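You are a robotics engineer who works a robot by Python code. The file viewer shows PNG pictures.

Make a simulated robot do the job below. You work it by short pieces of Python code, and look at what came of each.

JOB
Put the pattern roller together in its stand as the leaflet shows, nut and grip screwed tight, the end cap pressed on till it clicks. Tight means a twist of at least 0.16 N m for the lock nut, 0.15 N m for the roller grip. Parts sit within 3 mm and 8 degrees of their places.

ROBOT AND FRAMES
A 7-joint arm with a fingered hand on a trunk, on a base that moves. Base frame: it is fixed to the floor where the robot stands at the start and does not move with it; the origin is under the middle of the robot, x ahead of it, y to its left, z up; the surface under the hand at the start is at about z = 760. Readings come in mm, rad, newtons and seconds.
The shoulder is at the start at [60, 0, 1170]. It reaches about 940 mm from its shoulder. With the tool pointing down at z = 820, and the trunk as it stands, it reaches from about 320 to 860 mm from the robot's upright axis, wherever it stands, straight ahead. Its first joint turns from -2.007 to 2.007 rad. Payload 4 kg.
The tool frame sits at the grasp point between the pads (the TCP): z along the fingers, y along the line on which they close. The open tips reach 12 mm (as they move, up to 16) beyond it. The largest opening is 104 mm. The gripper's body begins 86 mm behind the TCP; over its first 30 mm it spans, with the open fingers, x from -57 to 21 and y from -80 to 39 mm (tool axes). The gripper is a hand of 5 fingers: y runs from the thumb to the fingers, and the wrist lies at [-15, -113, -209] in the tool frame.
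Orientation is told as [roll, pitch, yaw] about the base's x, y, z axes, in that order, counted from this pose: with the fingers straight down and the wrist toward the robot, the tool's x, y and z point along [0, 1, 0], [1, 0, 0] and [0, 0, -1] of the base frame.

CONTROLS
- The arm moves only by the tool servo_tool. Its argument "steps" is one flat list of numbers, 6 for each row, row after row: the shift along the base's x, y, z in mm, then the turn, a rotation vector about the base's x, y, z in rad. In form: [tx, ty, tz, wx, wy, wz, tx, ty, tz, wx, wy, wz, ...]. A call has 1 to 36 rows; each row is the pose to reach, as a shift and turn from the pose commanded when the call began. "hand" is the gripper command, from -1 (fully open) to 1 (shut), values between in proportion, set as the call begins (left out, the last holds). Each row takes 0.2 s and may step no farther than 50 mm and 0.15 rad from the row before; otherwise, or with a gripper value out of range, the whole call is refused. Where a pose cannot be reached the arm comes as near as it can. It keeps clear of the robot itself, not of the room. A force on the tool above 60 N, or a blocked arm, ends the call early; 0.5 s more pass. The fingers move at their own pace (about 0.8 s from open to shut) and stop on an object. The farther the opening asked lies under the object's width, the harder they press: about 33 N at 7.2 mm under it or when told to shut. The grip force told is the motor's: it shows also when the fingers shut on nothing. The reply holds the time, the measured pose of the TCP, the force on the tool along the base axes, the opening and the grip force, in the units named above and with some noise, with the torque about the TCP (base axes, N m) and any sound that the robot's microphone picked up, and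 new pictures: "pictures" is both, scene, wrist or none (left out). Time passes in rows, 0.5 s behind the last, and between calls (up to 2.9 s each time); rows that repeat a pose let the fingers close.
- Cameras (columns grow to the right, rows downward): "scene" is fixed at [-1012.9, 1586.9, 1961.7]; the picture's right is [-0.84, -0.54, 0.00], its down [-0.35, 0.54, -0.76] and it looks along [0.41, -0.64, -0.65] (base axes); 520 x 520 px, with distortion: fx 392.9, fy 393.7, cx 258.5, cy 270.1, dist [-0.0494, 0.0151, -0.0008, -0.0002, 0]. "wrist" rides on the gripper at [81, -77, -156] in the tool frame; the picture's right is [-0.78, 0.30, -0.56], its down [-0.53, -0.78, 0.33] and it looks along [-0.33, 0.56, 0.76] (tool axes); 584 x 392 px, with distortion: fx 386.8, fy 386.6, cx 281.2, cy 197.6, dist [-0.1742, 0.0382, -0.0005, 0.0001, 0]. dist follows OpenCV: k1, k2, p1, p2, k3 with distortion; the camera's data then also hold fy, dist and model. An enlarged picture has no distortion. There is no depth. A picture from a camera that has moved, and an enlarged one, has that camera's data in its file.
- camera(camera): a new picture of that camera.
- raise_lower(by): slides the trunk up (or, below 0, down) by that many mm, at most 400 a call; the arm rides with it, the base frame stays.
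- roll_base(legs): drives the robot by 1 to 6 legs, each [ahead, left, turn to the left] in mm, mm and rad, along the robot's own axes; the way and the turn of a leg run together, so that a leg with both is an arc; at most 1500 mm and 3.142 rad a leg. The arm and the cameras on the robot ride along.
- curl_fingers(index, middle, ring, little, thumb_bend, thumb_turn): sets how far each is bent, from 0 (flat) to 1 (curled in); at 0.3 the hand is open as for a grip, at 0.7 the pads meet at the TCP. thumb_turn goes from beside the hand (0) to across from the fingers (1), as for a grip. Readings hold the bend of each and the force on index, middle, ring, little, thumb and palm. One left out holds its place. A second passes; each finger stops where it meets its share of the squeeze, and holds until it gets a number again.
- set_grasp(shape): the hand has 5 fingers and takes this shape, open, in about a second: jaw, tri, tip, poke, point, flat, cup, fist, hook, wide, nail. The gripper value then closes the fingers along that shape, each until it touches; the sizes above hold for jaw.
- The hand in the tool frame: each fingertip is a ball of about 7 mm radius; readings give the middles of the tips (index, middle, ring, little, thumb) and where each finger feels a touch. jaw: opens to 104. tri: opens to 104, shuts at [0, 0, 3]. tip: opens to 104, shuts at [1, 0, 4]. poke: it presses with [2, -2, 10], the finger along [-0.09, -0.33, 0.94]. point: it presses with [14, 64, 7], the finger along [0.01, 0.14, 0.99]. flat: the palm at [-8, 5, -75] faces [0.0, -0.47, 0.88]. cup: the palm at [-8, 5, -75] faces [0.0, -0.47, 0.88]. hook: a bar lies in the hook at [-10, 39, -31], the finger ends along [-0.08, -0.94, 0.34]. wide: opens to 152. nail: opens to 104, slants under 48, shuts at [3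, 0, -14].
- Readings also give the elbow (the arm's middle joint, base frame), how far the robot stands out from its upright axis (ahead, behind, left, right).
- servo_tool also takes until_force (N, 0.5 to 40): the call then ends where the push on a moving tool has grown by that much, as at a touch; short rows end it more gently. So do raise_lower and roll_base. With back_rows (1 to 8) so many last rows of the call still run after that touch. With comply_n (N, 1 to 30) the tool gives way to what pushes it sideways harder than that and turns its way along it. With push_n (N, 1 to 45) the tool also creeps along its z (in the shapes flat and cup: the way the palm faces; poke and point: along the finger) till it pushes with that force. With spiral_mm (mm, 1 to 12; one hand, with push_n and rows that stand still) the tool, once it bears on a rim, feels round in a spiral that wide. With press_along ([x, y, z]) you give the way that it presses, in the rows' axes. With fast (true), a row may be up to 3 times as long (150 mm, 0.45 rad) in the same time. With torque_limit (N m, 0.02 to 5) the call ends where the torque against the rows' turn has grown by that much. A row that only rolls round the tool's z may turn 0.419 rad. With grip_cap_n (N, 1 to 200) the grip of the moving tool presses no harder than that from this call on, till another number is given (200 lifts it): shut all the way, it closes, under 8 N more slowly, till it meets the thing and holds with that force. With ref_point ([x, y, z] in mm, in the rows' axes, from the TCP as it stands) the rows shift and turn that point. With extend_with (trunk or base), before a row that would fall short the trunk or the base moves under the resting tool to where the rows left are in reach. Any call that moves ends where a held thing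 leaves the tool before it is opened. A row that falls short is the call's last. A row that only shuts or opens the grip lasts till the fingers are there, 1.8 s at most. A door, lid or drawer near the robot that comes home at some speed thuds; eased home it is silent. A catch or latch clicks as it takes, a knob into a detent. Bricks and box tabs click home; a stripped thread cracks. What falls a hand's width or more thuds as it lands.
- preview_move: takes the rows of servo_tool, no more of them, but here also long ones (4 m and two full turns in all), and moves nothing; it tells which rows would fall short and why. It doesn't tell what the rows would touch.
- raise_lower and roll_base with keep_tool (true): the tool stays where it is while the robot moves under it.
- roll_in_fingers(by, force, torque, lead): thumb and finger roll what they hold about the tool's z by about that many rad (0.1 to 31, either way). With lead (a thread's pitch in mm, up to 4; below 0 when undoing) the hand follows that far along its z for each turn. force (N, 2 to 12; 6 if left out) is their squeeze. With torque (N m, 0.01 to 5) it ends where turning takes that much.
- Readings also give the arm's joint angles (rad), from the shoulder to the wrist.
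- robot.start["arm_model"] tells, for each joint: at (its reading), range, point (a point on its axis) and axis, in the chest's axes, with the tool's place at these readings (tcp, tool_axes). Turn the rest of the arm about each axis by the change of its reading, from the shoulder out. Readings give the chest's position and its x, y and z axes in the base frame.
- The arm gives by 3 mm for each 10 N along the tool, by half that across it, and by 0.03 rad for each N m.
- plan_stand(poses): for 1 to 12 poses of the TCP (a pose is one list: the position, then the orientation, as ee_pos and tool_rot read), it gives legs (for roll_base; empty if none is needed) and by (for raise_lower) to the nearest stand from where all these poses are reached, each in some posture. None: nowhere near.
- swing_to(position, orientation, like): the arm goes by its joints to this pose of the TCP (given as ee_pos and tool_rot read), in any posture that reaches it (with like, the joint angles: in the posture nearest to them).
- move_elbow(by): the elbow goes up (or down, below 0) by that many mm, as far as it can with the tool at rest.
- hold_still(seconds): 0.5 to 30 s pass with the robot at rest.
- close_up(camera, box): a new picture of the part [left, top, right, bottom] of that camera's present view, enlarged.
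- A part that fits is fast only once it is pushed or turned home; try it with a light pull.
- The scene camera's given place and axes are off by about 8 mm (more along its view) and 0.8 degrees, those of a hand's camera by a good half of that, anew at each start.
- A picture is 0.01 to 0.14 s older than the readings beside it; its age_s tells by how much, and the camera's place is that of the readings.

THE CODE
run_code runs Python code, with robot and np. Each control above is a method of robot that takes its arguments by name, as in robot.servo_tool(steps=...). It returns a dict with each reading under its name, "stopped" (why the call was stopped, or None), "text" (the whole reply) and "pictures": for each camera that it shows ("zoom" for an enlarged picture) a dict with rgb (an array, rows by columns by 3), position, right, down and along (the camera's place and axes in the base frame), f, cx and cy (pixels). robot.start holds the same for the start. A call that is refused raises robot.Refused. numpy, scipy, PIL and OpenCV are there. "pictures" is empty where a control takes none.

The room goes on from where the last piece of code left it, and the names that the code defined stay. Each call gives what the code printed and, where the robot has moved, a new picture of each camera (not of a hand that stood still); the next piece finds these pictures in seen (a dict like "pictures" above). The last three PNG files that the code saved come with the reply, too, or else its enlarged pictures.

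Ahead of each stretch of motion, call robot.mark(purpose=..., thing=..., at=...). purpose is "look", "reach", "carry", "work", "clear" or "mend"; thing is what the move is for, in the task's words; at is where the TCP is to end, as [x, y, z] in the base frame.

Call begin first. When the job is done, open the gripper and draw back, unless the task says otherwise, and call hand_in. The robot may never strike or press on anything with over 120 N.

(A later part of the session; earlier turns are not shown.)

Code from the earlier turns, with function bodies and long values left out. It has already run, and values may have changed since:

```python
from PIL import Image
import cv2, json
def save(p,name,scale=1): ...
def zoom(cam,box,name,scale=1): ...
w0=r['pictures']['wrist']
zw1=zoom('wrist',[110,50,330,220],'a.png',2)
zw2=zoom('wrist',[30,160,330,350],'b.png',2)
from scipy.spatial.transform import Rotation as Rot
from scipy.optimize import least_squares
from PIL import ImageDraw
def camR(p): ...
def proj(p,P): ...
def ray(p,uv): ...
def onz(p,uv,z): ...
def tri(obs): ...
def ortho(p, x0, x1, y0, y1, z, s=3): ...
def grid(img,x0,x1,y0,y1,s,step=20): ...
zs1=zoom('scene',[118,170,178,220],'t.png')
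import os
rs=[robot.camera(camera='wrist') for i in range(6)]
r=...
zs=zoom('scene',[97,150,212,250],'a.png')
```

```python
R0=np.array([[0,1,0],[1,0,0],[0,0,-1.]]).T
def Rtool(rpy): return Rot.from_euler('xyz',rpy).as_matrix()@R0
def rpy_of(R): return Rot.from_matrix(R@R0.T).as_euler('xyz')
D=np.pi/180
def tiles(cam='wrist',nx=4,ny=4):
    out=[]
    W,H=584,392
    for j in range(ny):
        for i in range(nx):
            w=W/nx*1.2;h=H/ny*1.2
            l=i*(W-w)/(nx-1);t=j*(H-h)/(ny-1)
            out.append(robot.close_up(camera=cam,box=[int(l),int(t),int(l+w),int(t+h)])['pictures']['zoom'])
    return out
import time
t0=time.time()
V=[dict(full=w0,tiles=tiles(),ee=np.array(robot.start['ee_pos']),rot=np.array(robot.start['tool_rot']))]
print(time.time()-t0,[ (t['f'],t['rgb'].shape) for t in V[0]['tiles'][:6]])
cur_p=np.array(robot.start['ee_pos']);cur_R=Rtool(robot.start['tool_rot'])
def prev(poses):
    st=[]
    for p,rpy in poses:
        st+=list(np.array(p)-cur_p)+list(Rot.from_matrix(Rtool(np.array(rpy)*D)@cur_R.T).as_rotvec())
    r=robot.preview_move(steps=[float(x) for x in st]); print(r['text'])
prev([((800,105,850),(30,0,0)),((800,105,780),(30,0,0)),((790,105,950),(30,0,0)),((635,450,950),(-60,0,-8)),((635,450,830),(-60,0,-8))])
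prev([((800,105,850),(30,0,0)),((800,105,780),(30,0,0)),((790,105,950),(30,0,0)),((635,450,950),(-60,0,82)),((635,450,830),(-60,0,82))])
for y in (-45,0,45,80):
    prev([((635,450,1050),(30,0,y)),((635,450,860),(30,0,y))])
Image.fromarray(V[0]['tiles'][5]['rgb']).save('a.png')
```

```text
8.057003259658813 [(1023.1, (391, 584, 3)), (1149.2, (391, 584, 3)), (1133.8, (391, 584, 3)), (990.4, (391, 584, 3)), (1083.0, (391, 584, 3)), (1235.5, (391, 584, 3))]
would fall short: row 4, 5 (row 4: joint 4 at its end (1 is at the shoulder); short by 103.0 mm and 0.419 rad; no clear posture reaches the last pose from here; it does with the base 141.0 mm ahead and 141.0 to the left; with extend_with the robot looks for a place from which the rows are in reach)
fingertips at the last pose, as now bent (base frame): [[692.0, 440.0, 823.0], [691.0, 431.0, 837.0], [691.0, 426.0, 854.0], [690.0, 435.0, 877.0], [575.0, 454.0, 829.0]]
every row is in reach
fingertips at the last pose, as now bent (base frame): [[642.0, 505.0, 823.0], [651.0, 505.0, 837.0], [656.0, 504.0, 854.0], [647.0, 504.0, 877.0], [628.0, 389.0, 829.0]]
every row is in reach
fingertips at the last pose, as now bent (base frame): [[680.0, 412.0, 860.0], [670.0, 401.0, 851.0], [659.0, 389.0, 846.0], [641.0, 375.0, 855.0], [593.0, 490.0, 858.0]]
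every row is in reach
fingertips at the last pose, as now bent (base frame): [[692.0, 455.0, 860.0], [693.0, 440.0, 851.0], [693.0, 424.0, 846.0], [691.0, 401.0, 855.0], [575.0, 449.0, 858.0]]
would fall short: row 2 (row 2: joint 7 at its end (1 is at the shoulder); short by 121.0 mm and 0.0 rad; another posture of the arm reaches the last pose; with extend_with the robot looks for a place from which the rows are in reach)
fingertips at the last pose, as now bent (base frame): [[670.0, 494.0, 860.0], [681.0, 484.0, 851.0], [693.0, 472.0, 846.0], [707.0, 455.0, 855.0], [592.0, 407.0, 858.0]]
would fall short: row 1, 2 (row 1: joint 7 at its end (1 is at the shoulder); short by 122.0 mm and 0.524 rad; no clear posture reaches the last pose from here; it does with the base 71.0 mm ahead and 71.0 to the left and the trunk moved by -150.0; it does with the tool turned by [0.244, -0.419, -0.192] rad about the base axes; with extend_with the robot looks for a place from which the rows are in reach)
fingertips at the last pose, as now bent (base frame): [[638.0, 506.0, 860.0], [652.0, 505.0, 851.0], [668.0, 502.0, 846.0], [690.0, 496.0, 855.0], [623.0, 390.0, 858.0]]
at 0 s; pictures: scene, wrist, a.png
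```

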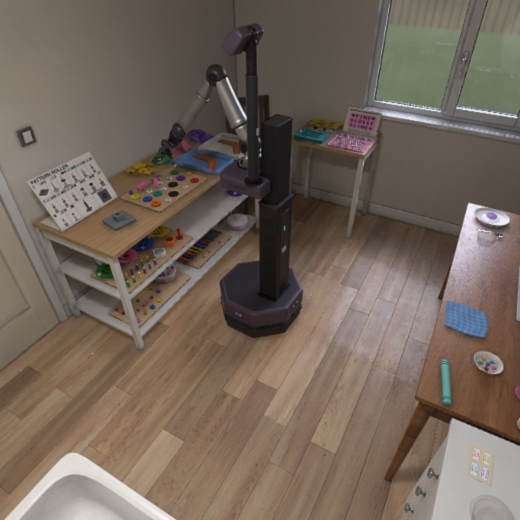

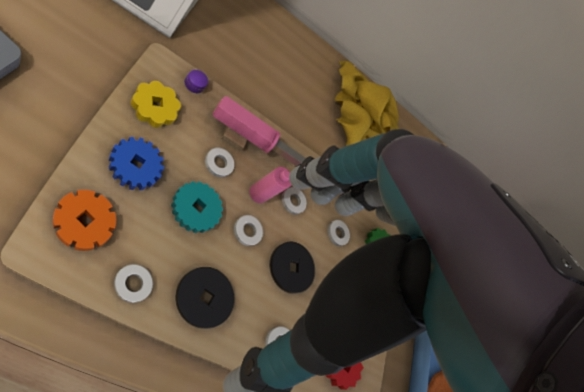

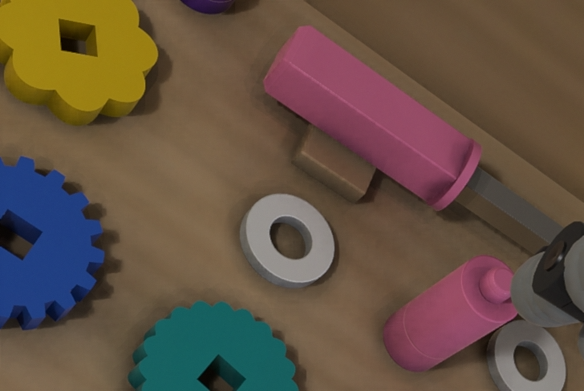

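```python
AM=robot.start['arm_model']
qa=np.array(AM['at']);qr=np.array(AM['range']);PT=np.array(AM['point']);AX=np.array(AM['axis']);AX/=np.linalg.norm(AX,axis=1)[:,None]
TA=np.array(AM['tool_axes']).T
def fk(q,chest=np.array([1.3,.6,1168.6]),yaw=0.,full=False):
    R=np.eye(3);t=np.zeros(3);pts=[];axs=[]
    for i in range(7):
        pts.append(R@PT[i]+t);axs.append(R@AX[i])
        Ri=Rot.from_rotvec(AX[i]*(q[i]-qa[i])).as_matrix()
        t=R@(PT[i]-Ri@PT[i])+t;R=R@Ri
    C=Rot.from_euler('z',yaw).as_matrix()
    p=C@(R@np.array(AM['tcp'])+t)+chest
    if full: return p,C@R@TA,np.array(pts)@C.T+chest,np.array(axs)@C.T
    return p,C@R@TA
def ik(p,R,q0,chest,yaw=0.,it=60):
    q=np.array(q0,float);mid=qr.mean(1);hw=(qr[:,1]-qr[:,0])/2
    for k in range(it):
        P,RR,pts,axs=fk(q,chest,yaw,True)
        e=np.r_[(p-P)/300,Rot.from_matrix(R@RR.T).as_rotvec()]
        J=np.r_[np.cross(axs,P-pts).T/300,axs.T]
        Jp=J.T@np.linalg.inv(J@J.T+1e-4*np.eye(6))
        g=-((q-mid)/hw)**3/hw*0.15
        dq=Jp@e+(np.eye(7)-Jp@J)@g
        dq*=min(1,0.3/np.abs(dq).max());q=np.clip(q+dq,qr[:,0],qr[:,1])
    return q,np.linalg.norm(e[:3])*300,pts
qs=np.array(robot.start['joint angles'])
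tests=[('axle',(800,105,780),(30,0,0)),('axplace',(635,450,830),(-60,0,82)),('axplace0',(635,450,830),(-60,0,-8)),
 ('pl-45',(635,450,860),(30,0,-45)),('pl-20',(635,450,860),(30,0,-20)),('pl0',(635,450,860),(30,0,0)),('pl30',(635,450,860),(30,0,30)),('pl0hi',(635,450,1020),(30,0,0)),
 ('red',(585,-130,770),(30,0,-20)),('green',(770,-140,770),(30,0,-20)),('w',(560,150,770),(30,0,0)),('nut',(635,450,1000),(0,0,30)),('cap',(635,450,1070),(0,0,30))]
for ch in [(0,0,1168.6),(80,150,1168.6),(80,250,1168.6),(80,150,1080)]:
    print(ch)
    for n,p,r in tests:
        q,e,pts=ik(np.array(p,float),Rtool(np.array(r)*D),qs,np.array(ch,float))
        print('  ',n,np.round(q,2),round(e,1),np.round(pts[3]))
```

```text
(0, 0, 1168.6)
   axle [ 0.03  1.58  0.03  0.64  1.1   0.46 -0.76] 0.0 [ 408.  -11. 1166.]
   axplace [-0.78  1.36 -0.05  1.21  0.29 -0.59 -1.36] 0.0 [ 302.  239. 1242.]
   axplace0 [-0.94  2.43 -0.01  0.03  1.73 -1.95 -3.  ] 327.6 [214. 210. 937.]
   pl-45 [-0.64  1.36  0.41  0.94  1.61 -0.93 -0.48] 0.0 [ 333.  203. 1243.]
   pl-20 [-0.54  1.26  0.33  1.14  1.38 -0.52 -0.55] 0.0 [ 344.  170. 1276.]
   pl0 [-0.48  1.24  0.25  1.15  1.17 -0.16 -0.58] 0.0 [ 352.  153. 1282.]
   pl30 [-0.03  1.74  1.43  0.93  1.7  -0.56 -2.63] 0.0 [ 403.    9. 1109.]
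   pl0hi [-0.22  1.04  0.74  1.23  1.72 -0.47 -1.41] 0.0 [ 353.   66. 1345.]
   red [ 1.08  1.49  0.76  1.61 -0.12 -0.16 -0.46] 0.0 [ 222. -309. 1197.]
   green [ 0.54  1.57  0.45  0.81  0.62  0.27 -0.7 ] 0.0 [ 358. -182. 1170.]
   w [ 0.56  1.48  0.75  1.75  0.02 -0.41 -0.46] 0.0 [ 353. -187. 1200.]
   nut [-0.25  1.24  1.03  0.97  1.73 -0.83 -2.39] 0.0 [ 378.   82. 1285.]
   cap [-0.25  1.16  1.11  0.92  1.79 -0.95 -2.48] 0.0 [ 370.   78. 1308.]
(80, 150, 1168.6)
   axle [ 0.51  1.47  0.43  1.02  0.82  0.39 -1.09] 0.0 [ 443.  -21. 1205.]
   axplace [-0.58  1.21  0.02  1.8   0.03 -1.02 -1.26] 0.0 [ 411.  329. 1294.]
   axplace0 [-0.8   1.65  0.28  0.54  1.79 -1.64 -2.11] 0.0 [ 382.  399. 1143.]
   pl-45 [-0.5   1.05  0.29  1.68  1.28 -0.82  0.08] 0.0 [ 405.  296. 1342.]
   pl-20 [-0.18  1.08  0.49  1.78  0.71 -0.69 -0.02] 0.0 [ 442.  205. 1334.]
   pl0 [ 0.11  1.19  0.71  1.76  0.45 -0.5  -0.35] 0.0 [ 461.  112. 1299.]
   pl30 [-0.12  1.09  0.25  1.56  1.62  0.4  -1.68] 0.0 [ 446.  186. 1332.]
   pl0hi [-0.72  0.62 -0.35  1.83  2.    0.27 -1.2 ] 0.0 [ 292.  283. 1453.]
   red [ 1.45  1.54  0.82  1.5  -0.11  0.18 -0.76] 0.0 [ 179. -199. 1179.]
   green [ 0.85  1.59  0.54  0.8   0.47  0.45 -0.82] 0.0 [ 368. -115. 1163.]
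   w [ 1.09  1.49  0.73  1.93 -0.32 -0.24 -0.52] 0.0 [ 299. -161. 1196.]
   nut [ 0.1   0.86  0.9   1.67  1.7  -0.53 -2.1 ] 0.0 [ 402.  122. 1398.]
   cap [ 0.23  0.85  1.15  1.63  1.8  -0.73 -2.26] 0.0 [ 394.   88. 1400.]
(80, 250, 1168.6)
   axle [ 0.48  1.51  0.09  0.8   1.07  0.7  -1.13] 0.0 [ 448.   87. 1190.]
   axplace [-0.3   1.2   0.06  1.94 -0.24 -1.14 -1.29] 0.0 [ 450.  344. 1297.]
   axplace0 [-0.68  1.43  0.15  1.05  1.83 -1.44 -1.89] 0.0 [ 407.  467. 1220.]
   pl-45 [-0.25  1.    0.33  1.89  0.97 -0.82  0.22] 0.0 [ 424.  323. 1357.]
   pl-20 [ 0.17  1.09  0.61  1.94  0.46 -0.71 -0.06] 0.0 [ 445.  196. 1330.]
   pl0 [ 0.44  1.22  0.79  1.87  0.3  -0.43 -0.46] 0.0 [ 436.  109. 1289.]
   pl30 [ 0.14  1.07  0.3   1.64  1.41  0.46 -1.68] 0.0 [ 443.  207. 1337.]
   pl0hi [-0.3   0.54 -0.1   1.95  1.94  0.33 -1.42] 0.0 [ 309.  301. 1470.]
   red [ 1.4   1.55  0.75  1.16  0.11  0.48 -0.94] 0.0 [ 197.  -96. 1174.]
   green [ 0.72  2.    0.31  0.03  0.51  1.03 -0.58] 6.3 [ 379.   14. 1070.]
   w [ 1.32  1.52  0.8   1.79 -0.22  0.06 -0.79] 0.0 [ 225.  -90. 1185.]
   nut [ 0.43  0.85  1.02  1.82  1.67 -0.47 -2.23] 0.0 [ 377.  140. 1401.]
   cap [ 0.58  0.88  1.32  1.78  1.79 -0.7  -2.41] 0.0 [ 364.  102. 1392.]
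(80, 150, 1080)
   axle [ 0.38  1.22  0.16  1.16  1.12  0.53 -1.12] 0.0 [ 443.   28. 1202.]
   axplace [-0.55  0.95  0.06  1.93  0.04 -0.9  -1.3 ] 0.0 [ 380.  298. 1285.]
   axplace0 [-0.79  1.41  0.23  0.76  1.86 -1.66 -2.13] 0.0 [ 382.  394. 1137.]
   pl-45 [-0.54  0.82  0.25  1.75  1.5  -0.76 -0.12] 0.0 [ 358.  280. 1319.]
   pl-20 [-0.27  0.8   0.39  1.85  0.95 -0.52 -0.11] 0.0 [ 380.  215. 1324.]
   pl0 [ 0.1   0.92  0.71  1.83  0.71 -0.37 -0.45] 0.0 [ 416.  120. 1291.]
   pl30 [ 0.04  0.92  0.48  1.63  1.08  0.28 -1.18] 0.0 [ 417.  137. 1292.]
   pl0hi [ 0.3   0.64  1.    1.78  1.82 -0.38 -1.46] 0.0 [ 336.   88. 1363.]
   red [ 1.44  1.27  0.8   1.63  0.19  0.23 -0.85] 0.0 [ 183. -183. 1182.]
   green [ 0.63  1.31 -0.03  0.97  1.21  0.65 -1.04] 0.0 [ 412.  -49. 1171.]
   w [ 1.13  1.25  0.84  2.07 -0.04 -0.18 -0.63] 0.0 [ 279. -152. 1190.]
   nut [ 0.26  0.85  1.21  1.61  1.83 -0.77 -2.3 ] 0.0 [ 392.   83. 1312.]
   cap [ 0.3   0.83  1.37  1.52  1.92 -0.94 -2.42] 0.0 [ 384.   72. 1318.]
at 0 s; pictures: none, as the robot has not moved
```

```python
def brief(r):
    print({k:r.get(k) for k in ('stopped','time','ee_pos','tool_rot','force','moment','finger_gap','grip_force','finger forces','joint angles')})
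robot.mark(purpose='reach',thing='roller axle',at=[600,254,997])
r=robot.roll_base(legs=[[60,130,0]]); print(r['text'])
def view(r,til=True):
    v=dict(full=robot.camera(camera='wrist')['pictures']['wrist'],tiles=tiles() if til else [],ee=np.array(r['ee_pos']),rot=np.array(r['tool_rot']),tips=np.array(r['fingertips']))
    V.append(v);return v
v=view(r); print(v['full']['position'],v['full']['right'],v['full']['along'])
```

```text
time: 1.7
ee_pos: [601.1, 252.9, 996.8]
tool_rot: [-0.003, 0.002, 0.001]
force: [-0.4, 0.4, 0.3]
moment: [-0.02, -0.02, -0.02]
finger_gap: 103.6
grip_force: 0.0
shape: jaw
bend: [0.3, 0.3, 0.3, 0.3, 0.3, 0.97]
finger forces: [0.0, 0.0, 0.0, 0.0, 0.0, 0.1]
fingertips: [[6.3, 57.5, 3.6], [-10.7, 59.8, 4.4], [-27.7, 58.6, 0.7], [-43.1, 57.2, -19.1], [-0.4, -59.1, 1.9]]
joint angles: [-0.183, 0.487, 0.12, 1.983, 1.765, -0.223, -1.569]
elbow: [282.1, 158.3, 1477.7]
trunk travel left (down, up): [-750.0, 240.0]
robot x, y, heading: [64.4, 128.0, 0.002]
stands out: [617.0, 276.0, 276.0, 276.0]
chest position: [61.8, 130.8, 1169.6]
chest axes: [[1.0, 0.0, -0.0015], [0.0, 1.0, -0.0012], [0.0015, 0.0012, 1.0]]
[ 524.   334.5 1150.5] [ 0.2983 -0.7747  0.5576] [ 0.5545 -0.3349 -0.7618]
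at 2 s; pictures: scene, wrist, 063_zoom.png, 064_zoom.png, 065_zoom.png
```

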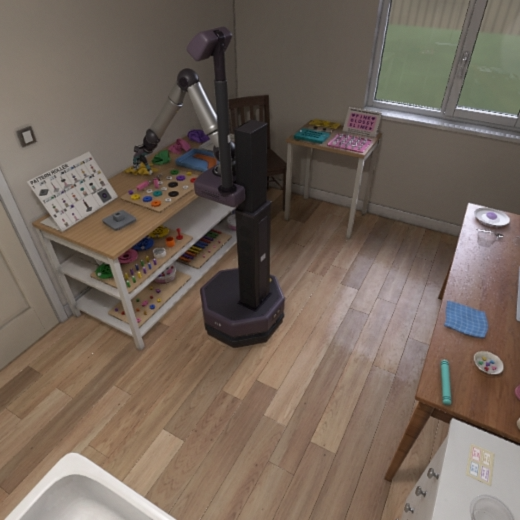

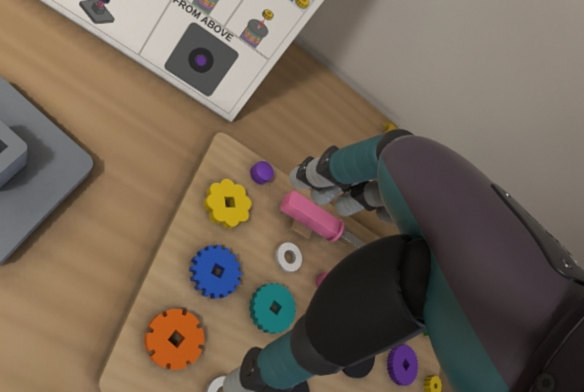

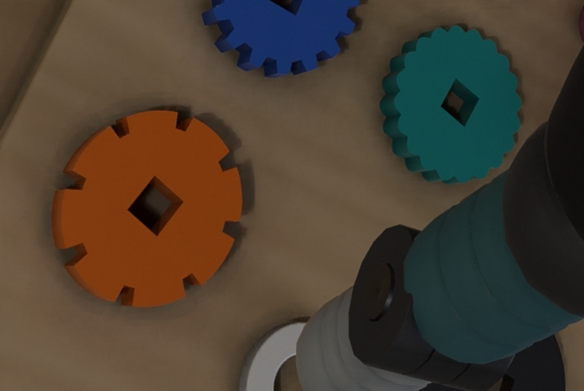

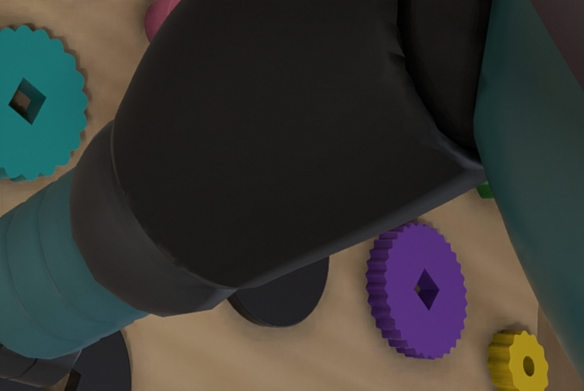

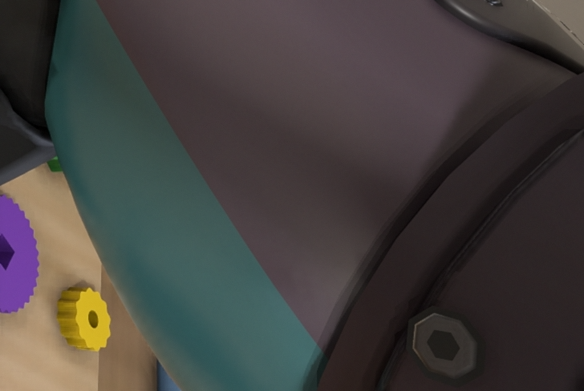

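```python
from scipy.spatial.transform import Slerp
S=dict(p=np.array(r['ee_pos']),R=Rtool(r['tool_rot']),r=r)   # commanded pose as tracked
LOG=[]
def sync(r):
    S['p']=np.array(r['ee_pos']);S['R']=Rtool(r['tool_rot'])
def path(wps,step=40.,astep=0.13,blend=0.,ease=True):
    P=[S['p']]+[np.array(w[0],float) for w in wps]; Rs=[S['R']]
    for w in wps: Rs.append(Rs[-1] if w[1] is None else w[1])
    dp=[];dR=[]
    for i in range(len(P)-1):
        st=wps[i][2] if len(wps[i])>2 else step
        rv=Rot.from_matrix(Rs[i+1]@Rs[i].T).as_rotvec()
        n=max(np.linalg.norm(P[i+1]-P[i])/st,np.linalg.norm(rv)/astep,1e-3)
        m=max(1,int(round(n*20)))
        for k in range(1,m+1):
            dp.append(P[i]+(P[i+1]-P[i])*k/m); dR.append((Rot.from_rotvec(rv*k/m)*Rot.from_matrix(Rs[i])*Rot.from_matrix(S['R']).inv()).as_rotvec())
    X=np.r_[np.zeros((1,6)),np.c_[np.array(dp)-S['p'],np.array(dR)]]
    if blend>0:
        w=int(blend*20);Xp=np.r_[np.repeat(X[:1],w,0),X,np.repeat(X[-1:],w,0)]
        X=np.array([Xp[i:i+w+1].mean(0) for i in range(len(Xp)-w)])
    n=max(1,int(np.ceil((len(X)-1)/20)));t=np.linspace(0,len(X)-1,n+1)[1:]
    return np.stack([np.interp(t,np.arange(len(X)),X[:,j]) for j in range(6)],1)
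def rows_go(rows,quiet=False,**kw):
    rows=np.array(rows,float).reshape(-1,6)
    r=robot.servo_tool(steps=[float(x) for x in rows.ravel()],**kw)
    S['p']=S['p']+rows[-1,:3];S['R']=Rot.from_rotvec(rows[-1,3:]).as_matrix()@S['R'];S['r']=r
    if r['stopped'] or 'push_n' in kw or 'comply_n' in kw: sync(r)
    LOG.append(r)
    if not quiet:
        brief(r)
        extra=[l for l in r['text'].split('\n') if l.split(':')[0] not in ('time','ee_pos','tool_rot','force','moment','finger_gap','grip_force','shape','bend','finger forces','fingertips','joint angles','elbow','trunk travel left (down, up)','robot x, y, heading','stands out','chest position','chest axes')]
        if extra: print('  >>',extra)
    return r
def go(wps,step=40.,astep=0.13,blend=0.,hold=0,**kw):
    rows=path(wps,step,astep,blend)
    if hold: rows=np.r_[rows,np.repeat(rows[-1:],hold,0)]
    return rows_go(rows,**kw)
def RT(roll,yaw,pitch=0): return Rtool(np.array([roll,pitch,yaw])*D)
robot.mark(purpose='reach',thing='roller axle',at=[650,250,950])
r=robot.set_grasp(shape='tri'); print(r['fingertips'],r['bend'],r['finger_gap'])
r=go([((650,250,950),RT(30,0))],blend=1)
v=view(r); print(v['full']['position'],v['full']['right'],v['full']['along'])
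save(v['full'],'a.png',2)
```

```text
[[8.1, 57.6, 3.3], [-9.4, 59.0, 3.5], [-25.7, -7.3, -49.8], [-37.2, -8.7, -54.6], [-0.4, -59.1, 1.9]] [0.31, 0.3, 0.92, 0.92, 0.3, 0.97] 102.0
{'stopped': None, 'time': 5.2, 'ee_pos': [647.5, 248.4, 950.0], 'tool_rot': [0.524, 0.001, -0.002], 'force': [0.4, 0.0, -0.1], 'moment': [-0.02, 0.03, -0.03], 'finger_gap': 102.0, 'grip_force': 0.2, 'finger forces': [0.0, 0.1, 0.0, 0.0, 0.0, 0.0], 'joint angles': [0.665, 0.991, 0.869, 1.873, 0.703, -0.147, -0.857]}
  >> ["joints allow a turn about the tool's z of: [0.349, -3.316]"]
[ 570.8  240.1 1125.1] [ 0.2939 -0.9512  0.0938] [ 0.5546  0.0898 -0.8272]
at 5 s; pictures: scene, wrist, a.png
```

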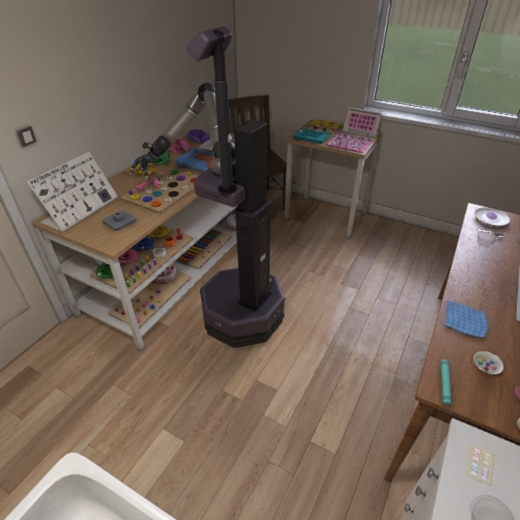

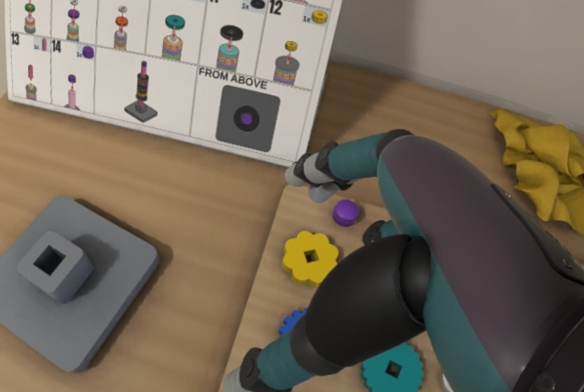

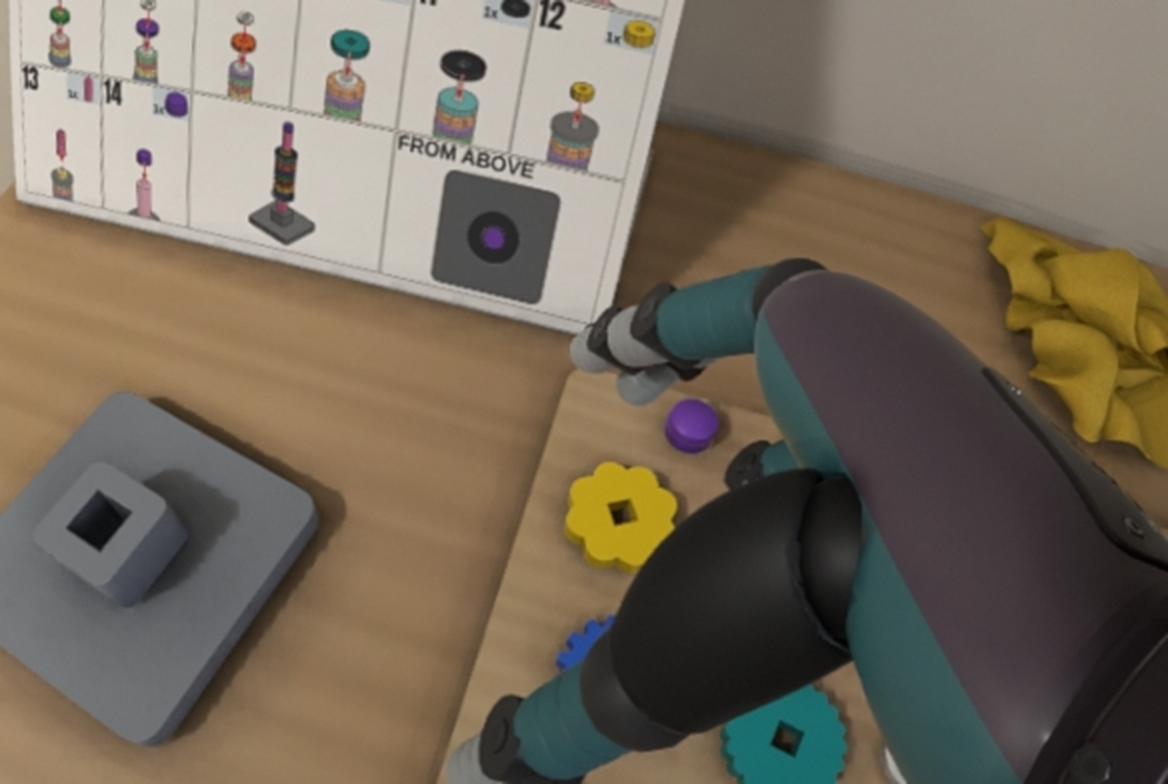

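```python
def zat(P,half,cam='wrist',base=None):
    base=base or (robot.camera(camera=cam)['pictures'][cam])
    uv=proj(base,np.array(P,float));d=(np.array(P)-base['position'])@base['along'];h=half*base['f']/d
    W,H=base['rgb'].shape[1],base['rgb'].shape[0];hw=h*W/H
    l=min(max(uv[0]-hw,0),W-2*hw);t=min(max(uv[1]-h,0),H-2*h)
    return robot.close_up(camera=cam,box=[int(round(max(l,0))),int(round(max(t,0))),int(round(min(l+2*hw,W))),int(round(min(t+2*h,H)))])['pictures']['zoom']
z=zat(S['p']+[0,-20,40],130,'scene');save(z,'a.png',2)
z=zoom('wrist',[0,225,110,300],'b.png',2); V[2]['tiles'].append(z)
z=zoom('wrist',[85,50,200,130],'c.png',2)
```

```text
at 5 s; pictures: a.png, b.png, c.png
```

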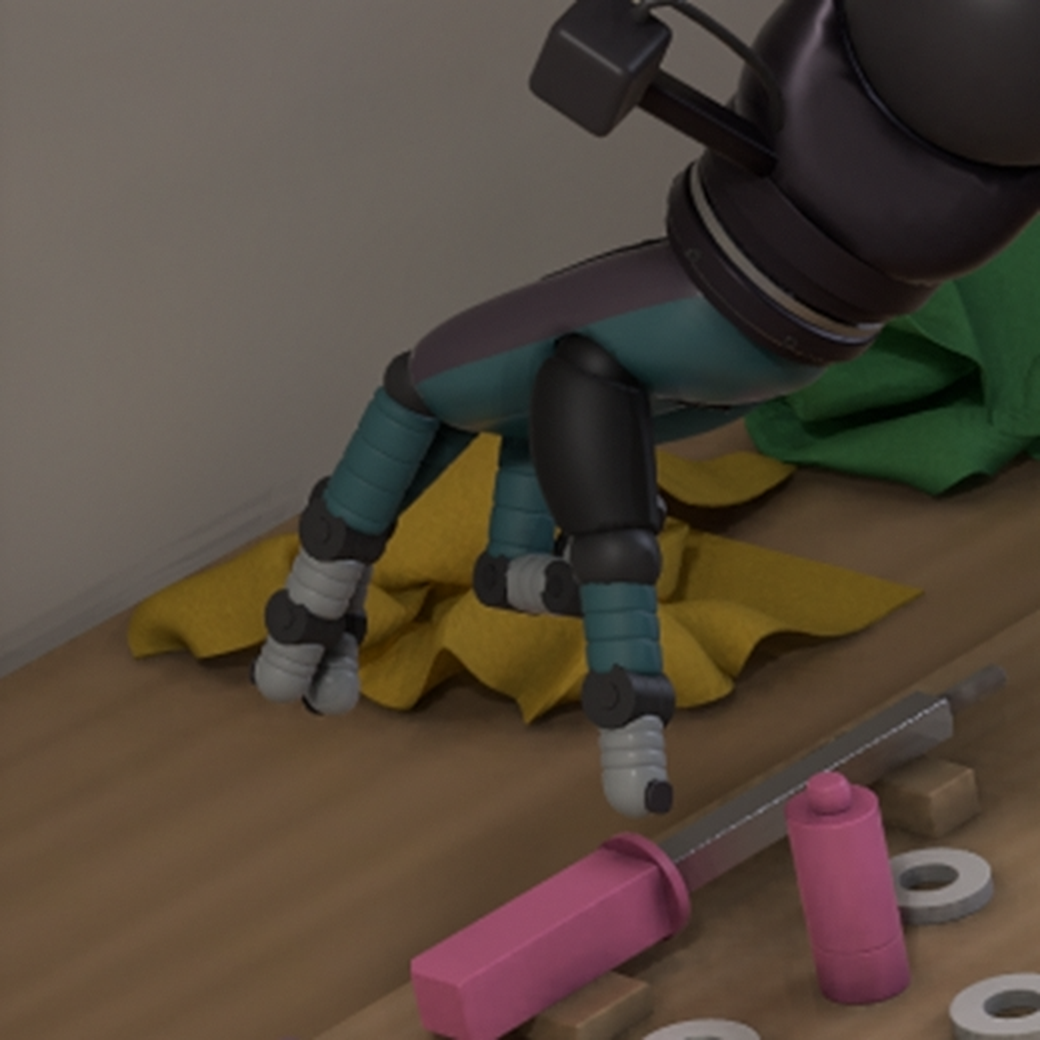

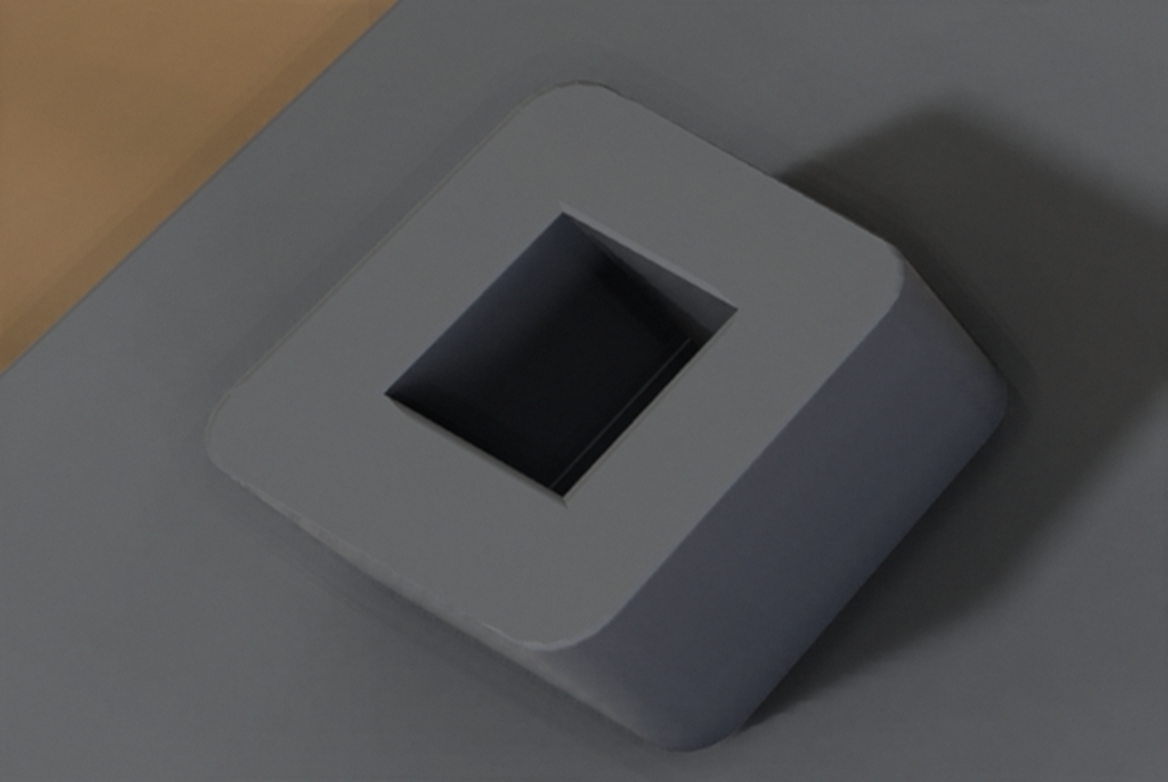

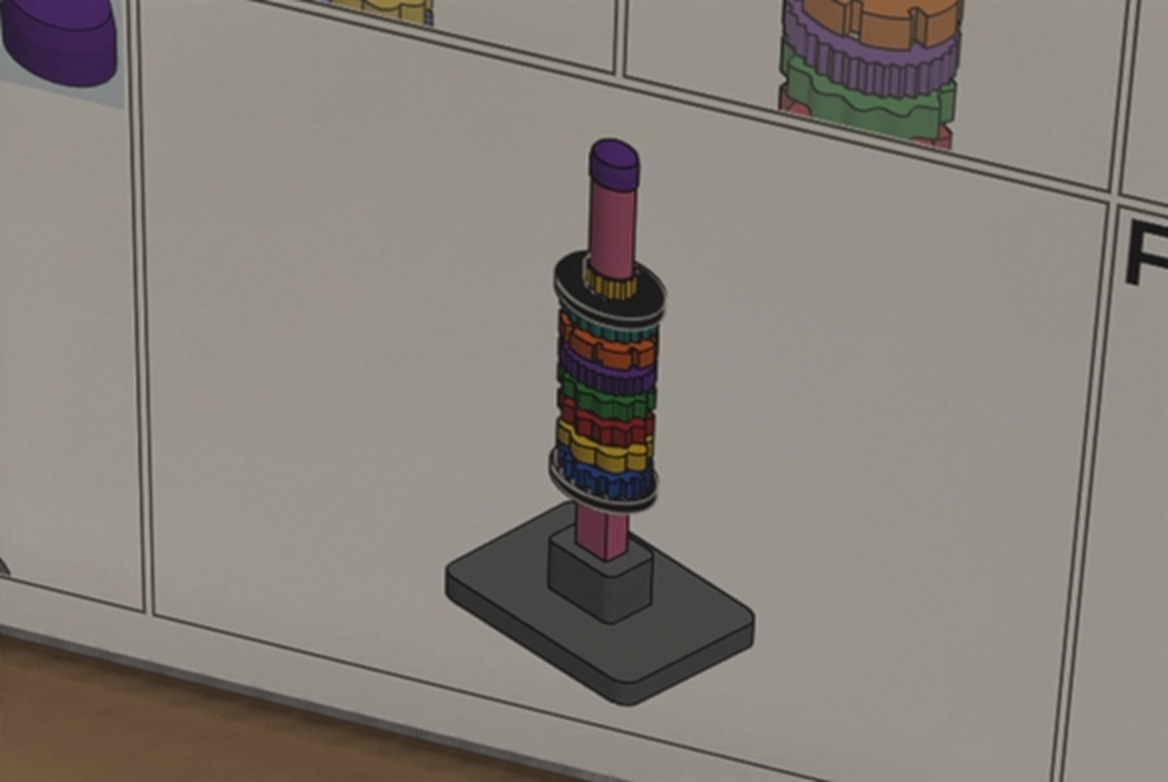

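```python
from scipy.ndimage import map_coordinates, gaussian_filter1d
def samp(p,P):
    uv=proj(p,P); im=p['rgb'].astype(np.float32)
    return np.stack([map_coordinates(im[...,c],[uv[...,1],uv[...,0]],order=1,mode='nearest') for c in range(3)],-1)
def best_tile(v,P,rad):
    b=None
    for t in v['tiles']+[v['full']]:
        Q=np.array(P)+np.array([[rad,rad,0],[rad,-rad,0],[-rad,rad,0],[-rad,-rad,0]])*0.8
        uv=proj(t,Q);H,W=t['rgb'].shape[:2]
        if (uv[:,0]>0).all() and (uv[:,0]<W).all() and (uv[:,1]>0).all() and (uv[:,1]<H).all():
            if b is None or t['f']>b['f']: b=t
    return b
EZ=np.eye(3)
def radial_edges(p,C,r_from,r_to,B=EZ,n=96,thr=0.10,ds=0.05,refw=0.6):
    # walk from r_from (on the top face) toward r_to; first departure from the face colour; B: plane axes
    a=np.arange(n)*2*np.pi/n; rr=np.arange(0,abs(r_to-r_from),ds)*np.sign(r_to-r_from)+r_from
    dirs=np.cos(a)[:,None]*B[:,0]+np.sin(a)[:,None]*B[:,1]
    I=samp(p,np.array(C)+dirs[:,None,:]*rr[None,:,None]); I=gaussian_filter1d(I,1.5,axis=1)
    ref=I[:,:int(refw/ds)].mean(1); med=np.median(ref,0)
    pts=[]
    for i in range(n):
        if np.linalg.norm(ref[i]-med)>0.2*np.linalg.norm(med)+4: continue
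        d=np.linalg.norm(I[i]-ref[i],axis=1)/(np.linalg.norm(ref[i])+10)
        k=np.nonzero(d>thr)[0]
        if not len(k): continue
        k=k[0]; w=int(0.6/ds); pk=d[k:k+w].max(); 
        j=max(k-w,1)
        while j<len(d)-1 and d[j]<pk/2: j+=1
        f=(pk/2-d[j-1])/(d[j]-d[j-1]+1e-9); rj=rr[j-1]+(rr[j]-rr[j-1])*np.clip(f,0,1)
        pts.append([rj*np.cos(a[i]),rj*np.sin(a[i])])
    return np.array(pts)
def sqdist(x,pts):
    c,s=np.cos(x[2]),np.sin(x[2]);q=pts-x[:2];u=q[:,0]*c+q[:,1]*s;w=-q[:,0]*s+q[:,1]*c
    return np.maximum(abs(u),abs(w))-x[3]/2
def fit_sq(pts,size=12.):
    best=None
    for a in np.arange(0,90,15)*D:
        s=least_squares(sqdist,[*pts.mean(0),a,size],args=(pts,),loss='cauchy',f_scale=0.15)
        if best is None or s.cost<best.cost: best=s
    x=best.x.copy();x[2]=(x[2]+np.pi/4)%(np.pi/2)-np.pi/4
    return x,(abs(sqdist(x,pts))<0.25).sum()
def fit_c(pts,r0):
    f=lambda x:np.linalg.norm(pts-x[:2],axis=1)-x[2]
    s=least_squares(f,[*pts.mean(0),r0],loss='soft_l1',f_scale=0.3); s=least_squares(f,s.x,loss='cauchy',f_scale=0.12)
    return s.x,(abs(f(s.x))<0.25).sum()
def find_sq(p,C,rout=13,rin=1,thr=0.10,B=EZ,size=12.,r2=None):
    C=np.array(C,float)
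    for it in range(3):
        pts=radial_edges(p,C,rout if it==0 else (r2 or size*0.707+2.2),rin,B,thr=thr)
        if len(pts)<20: return None
        x,n=fit_sq(pts,size); C0=C; C=C+B[:,0]*x[0]+B[:,1]*x[1]
    return dict(C=C,yaw=x[2],size=x[3],n=int(n),pts=C0+pts@B[:,:2].T,p=p)
def find_ring(p,C,rmid=13,thr=0.07,B=EZ,rin=3,rout=23):
    C=np.array(C,float)
    for it in range(3):
        pi=radial_edges(p,C,rmid,rin,B,thr=thr);po=radial_edges(p,C,rmid,rout,B,thr=thr)
        if len(pi)<20 or len(po)<20: return None
        xi,ni=fit_c(pi,8);xo,no=fit_c(po,18);C0=C
        C=C+B[:,:2]@xi[:2]
    return dict(C=C,Co=C0+B[:,:2]@xo[:2],ri=xi[2],ro=xo[2],n=int(ni),no=int(no),pts=np.r_[C0+pi@B[:,:2].T,C0+po@B[:,:2].T],p=p)
def patch(p,C,half=22,s=6,pts=None,label=''):
    im=Image.fromarray(ortho(p,C[0]-half,C[0]+half,C[1]-half,C[1]+half,C[2],s));d=ImageDraw.Draw(im)
    if pts is not None:
        for q in pts:
            u=(C[1]+half-q[1])*s-.5;w=(C[0]+half-q[0])*s-.5;d.ellipse([u-.7,w-.7,u+.7,w+.7],fill=(0,255,0))
    d.text((2,2),label,fill=(255,255,0));return im
def sheet(ims,name,cols=5):
    w=max(i.width for i in ims);h=max(i.height for i in ims);rows=(len(ims)+cols-1)//cols
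    o=Image.new('RGB',(w*min(cols,len(ims)),h*rows))
    for k,i in enumerate(ims): o.paste(i,(w*(k%cols),h*(k//cols)))
    o.save(name)
ims=[]
for v in V:
    ims.append(grid(ortho(v['full'],500,850,-200,520,770,1.4),500,850,-200,520,1.4,50))
sheet(ims,'a.png',1)
```

```text
at 5 s; pictures: a.png
```

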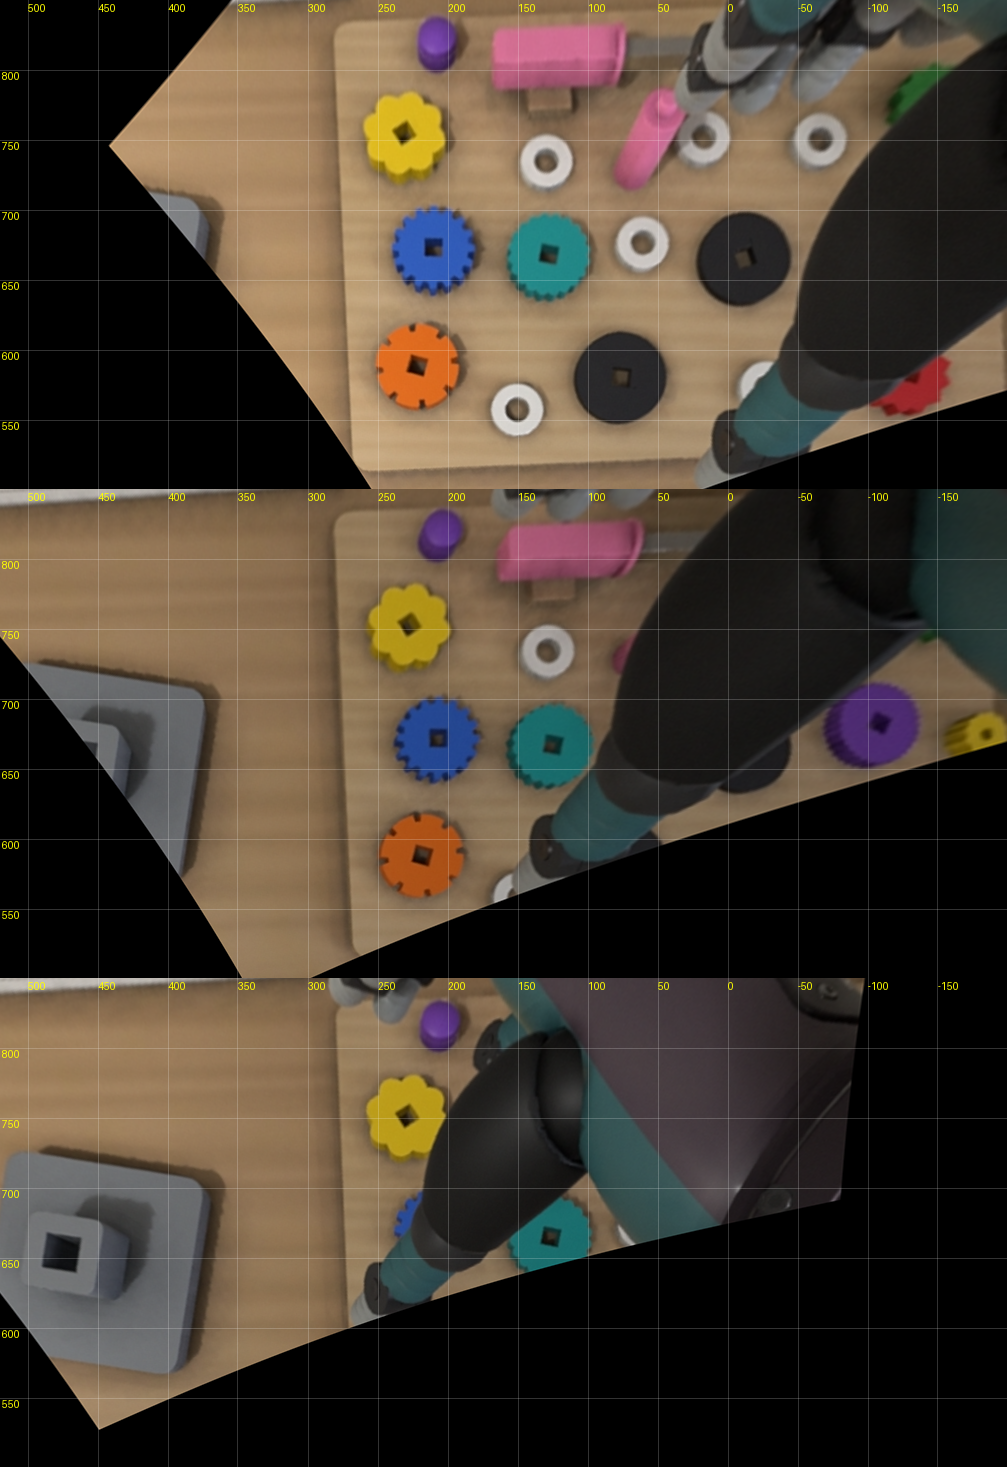

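```python
PARTS=dict(yellow=[749,232,779],blue=[667,211,779],teal=[663,130,779],orange=[586,222,779],blk1=[579,78,775],blk2=[663,-8,775],purple=[680,-98,779],
 green=[772,-134,779],red=[585,-126,779],w1=[733,131,773],w2=[675,62,773],w3=[557,151,773],w4=[749,19,773],w5=[748,-63,773],w6=[573,-24,773],socket=[644,450,810])
OBS=[]
def observe(vi,names,show=True):
    ims=[]
    for n in names:
        C=np.array(PARTS[n],float);p=best_tile(V[vi],C,22 if n[0]=='w' or n=='socket' else 14)
        if p is None: print(n,'not in view');continue
        if n[0]=='w': f=find_ring(p,C)
        elif n=='socket': f=find_sq(p,C,rout=21,rin=4,size=25,thr=0.2)
        else: f=find_sq(p,C,thr=0.15 if n[:3]=='blk' else 0.10)
        if f is None: print(n,'fail');continue
        print(vi,n,np.round(f['C'],2),{k:(round(float(f[k]/D),1) if k=='yaw' else np.round(f[k],2)) for k in f if k not in('C','pts','p')})
        OBS.append(dict(v=vi,n=n,p=p,f=f,uv=proj(p,f['C'])));ims.append(patch(p,f['C'],pts=f['pts'],label=f'{vi} {n}',s=5))
    return ims
ims=observe(0,['yellow','blue','teal','orange','blk1','blk2','w1','w2','w3','w4','w5'])+observe(1,['yellow','blue','teal','orange','purple','w1'])+observe(2,['yellow','teal','socket'])
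sheet(ims,'a.png')
```

```text
0 yellow [748.15 230.13 779.  ] {'yaw': 32.2, 'size': np.float64(12.91), 'n': np.int64(96)}
0 blue [668.37 209.79 779.  ] {'yaw': -1.1, 'size': np.float64(12.96), 'n': np.int64(96)}
0 teal [663.49 129.02 779.  ] {'yaw': -10.7, 'size': np.float64(12.83), 'n': np.int64(96)}
0 orange [585.87 221.16 779.  ] {'yaw': -15.2, 'size': np.float64(12.81), 'n': np.int64(96)}
0 blk1 [578.95  77.24 775.  ] {'yaw': -6.1, 'size': np.float64(13.25), 'n': np.int64(93)}
0 blk2 [664.09 -10.54 775.  ] {'yaw': 17.9, 'size': np.float64(13.01), 'n': np.int64(65)}
0 w1 [732.94 129.59 773.  ] {'Co': array([732.88, 129.6 , 773.  ]), 'ri': np.float64(8.85), 'ro': np.float64(18.06), 'n': np.int64(84), 'no': np.int64(87)}
0 w2 [674.83  61.18 773.  ] {'Co': array([674.8,  61.2, 773. ]), 'ri': np.float64(8.85), 'ro': np.float64(18.04), 'n': np.int64(87), 'no': np.int64(86)}
0 w3 [556.7  150.46 773.  ] {'Co': array([556.67, 150.47, 773.  ]), 'ri': np.float64(8.84), 'ro': np.float64(18.03), 'n': np.int64(76), 'no': np.int64(74)}
0 w4 [749.76  17.83 773.  ] {'Co': array([749.64,  17.79, 773.  ]), 'ri': np.float64(8.9), 'ro': np.float64(17.98), 'n': np.int64(60), 'no': np.int64(50)}
0 w5 [748.05 -64.7  773.  ] {'Co': array([748.01, -64.66, 773.  ]), 'ri': np.float64(8.9), 'ro': np.float64(18.02), 'n': np.int64(93), 'no': np.int64(87)}
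1 yellow [747.69 229.37 779.  ] {'yaw': 32.3, 'size': np.float64(12.8), 'n': np.int64(96)}
1 blue [668.56 209.28 779.  ] {'yaw': -0.9, 'size': np.float64(12.8), 'n': np.int64(96)}
1 teal [663.88 129.22 779.  ] {'yaw': -10.9, 'size': np.float64(12.79), 'n': np.int64(96)}
1 orange [586.61 220.6  779.  ] {'yaw': -15.1, 'size': np.float64(12.7), 'n': np.int64(96)}
1 purple [679.07 -98.78 779.  ] {'yaw': -25.6, 'size': np.float64(12.9), 'n': np.int64(96)}
1 w1 [732.73 129.29 773.  ] {'Co': array([732.66, 129.32, 773.  ]), 'ri': np.float64(8.81), 'ro': np.float64(17.93), 'n': np.int64(82), 'no': np.int64(81)}
2 yellow [746.86 229.01 779.  ] {'yaw': 32.1, 'size': np.float64(12.74), 'n': np.int64(96)}
2 teal [662.7 129.  779. ] {'yaw': -11.1, 'size': np.float64(12.69), 'n': np.int64(96)}
2 socket [644.43 448.97 810.  ] {'yaw': -9.0, 'size': np.float64(22.36), 'n': np.int64(96)}
at 5 s; pictures: a.png
```

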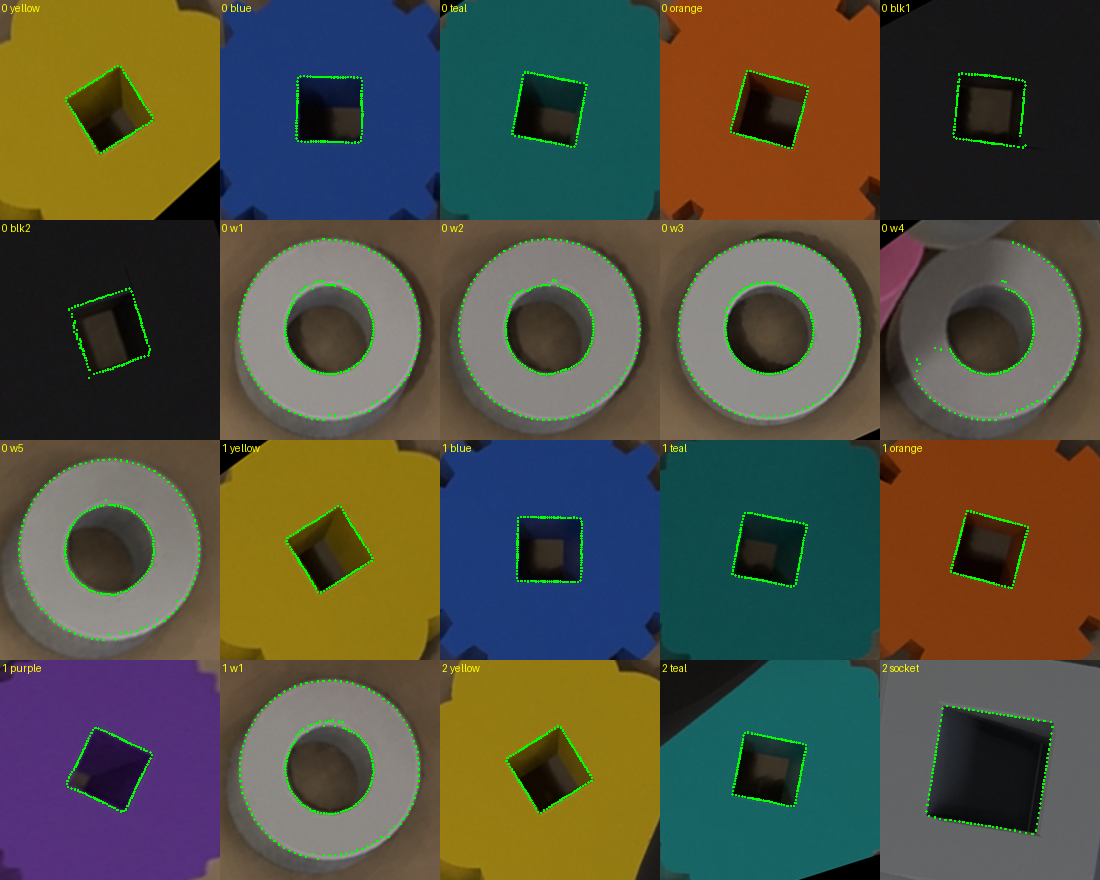

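```python
robot.mark(purpose='reach',thing='roller axle',at=[785,100,865])
r=go([((785,100,865),RT(25,-2))],blend=1,hand=-0.2)
print(r['fingertips'])
v=view(r); print(v['full']['position'],v['full']['right'],v['full']['along'])
save(v['full'],'a.png',2)
grid(ortho(v['full'],660,860,-50,270,790,3.5),660,860,-50,270,3.5,20).save('b.png')
```

```text
{'stopped': None, 'time': 7.7, 'ee_pos': [782.1, 97.3, 865.3], 'tool_rot': [0.44, -0.002, -0.035], 'force': [0.1, 0.3, 0.3], 'moment': [0.03, -0.02, 0.0], 'finger_gap': 62.4, 'grip_force': 0.1, 'finger forces': [0.1, 0.0, 0.1, 0.1, 0.1, 0.0], 'joint angles': [0.504, 1.229, 0.466, 1.23, 0.618, 0.267, -0.831]}
  >> ["joints allow a turn about the tool's z of: [1.92, -1.222]"]
[[9.3, 37.4, 3.9], [-8.1, 38.7, 4.5], [-25.3, -7.5, -55.5], [-36.1, -7.5, -62.7], [-0.1, -39.2, 3.1]]
[ 705.8  107.2 1040.2] [ 0.2638 -0.949   0.1728] [ 0.5583  0.0041 -0.8296]
at 8 s; pictures: scene, wrist, a.png, b.png
```

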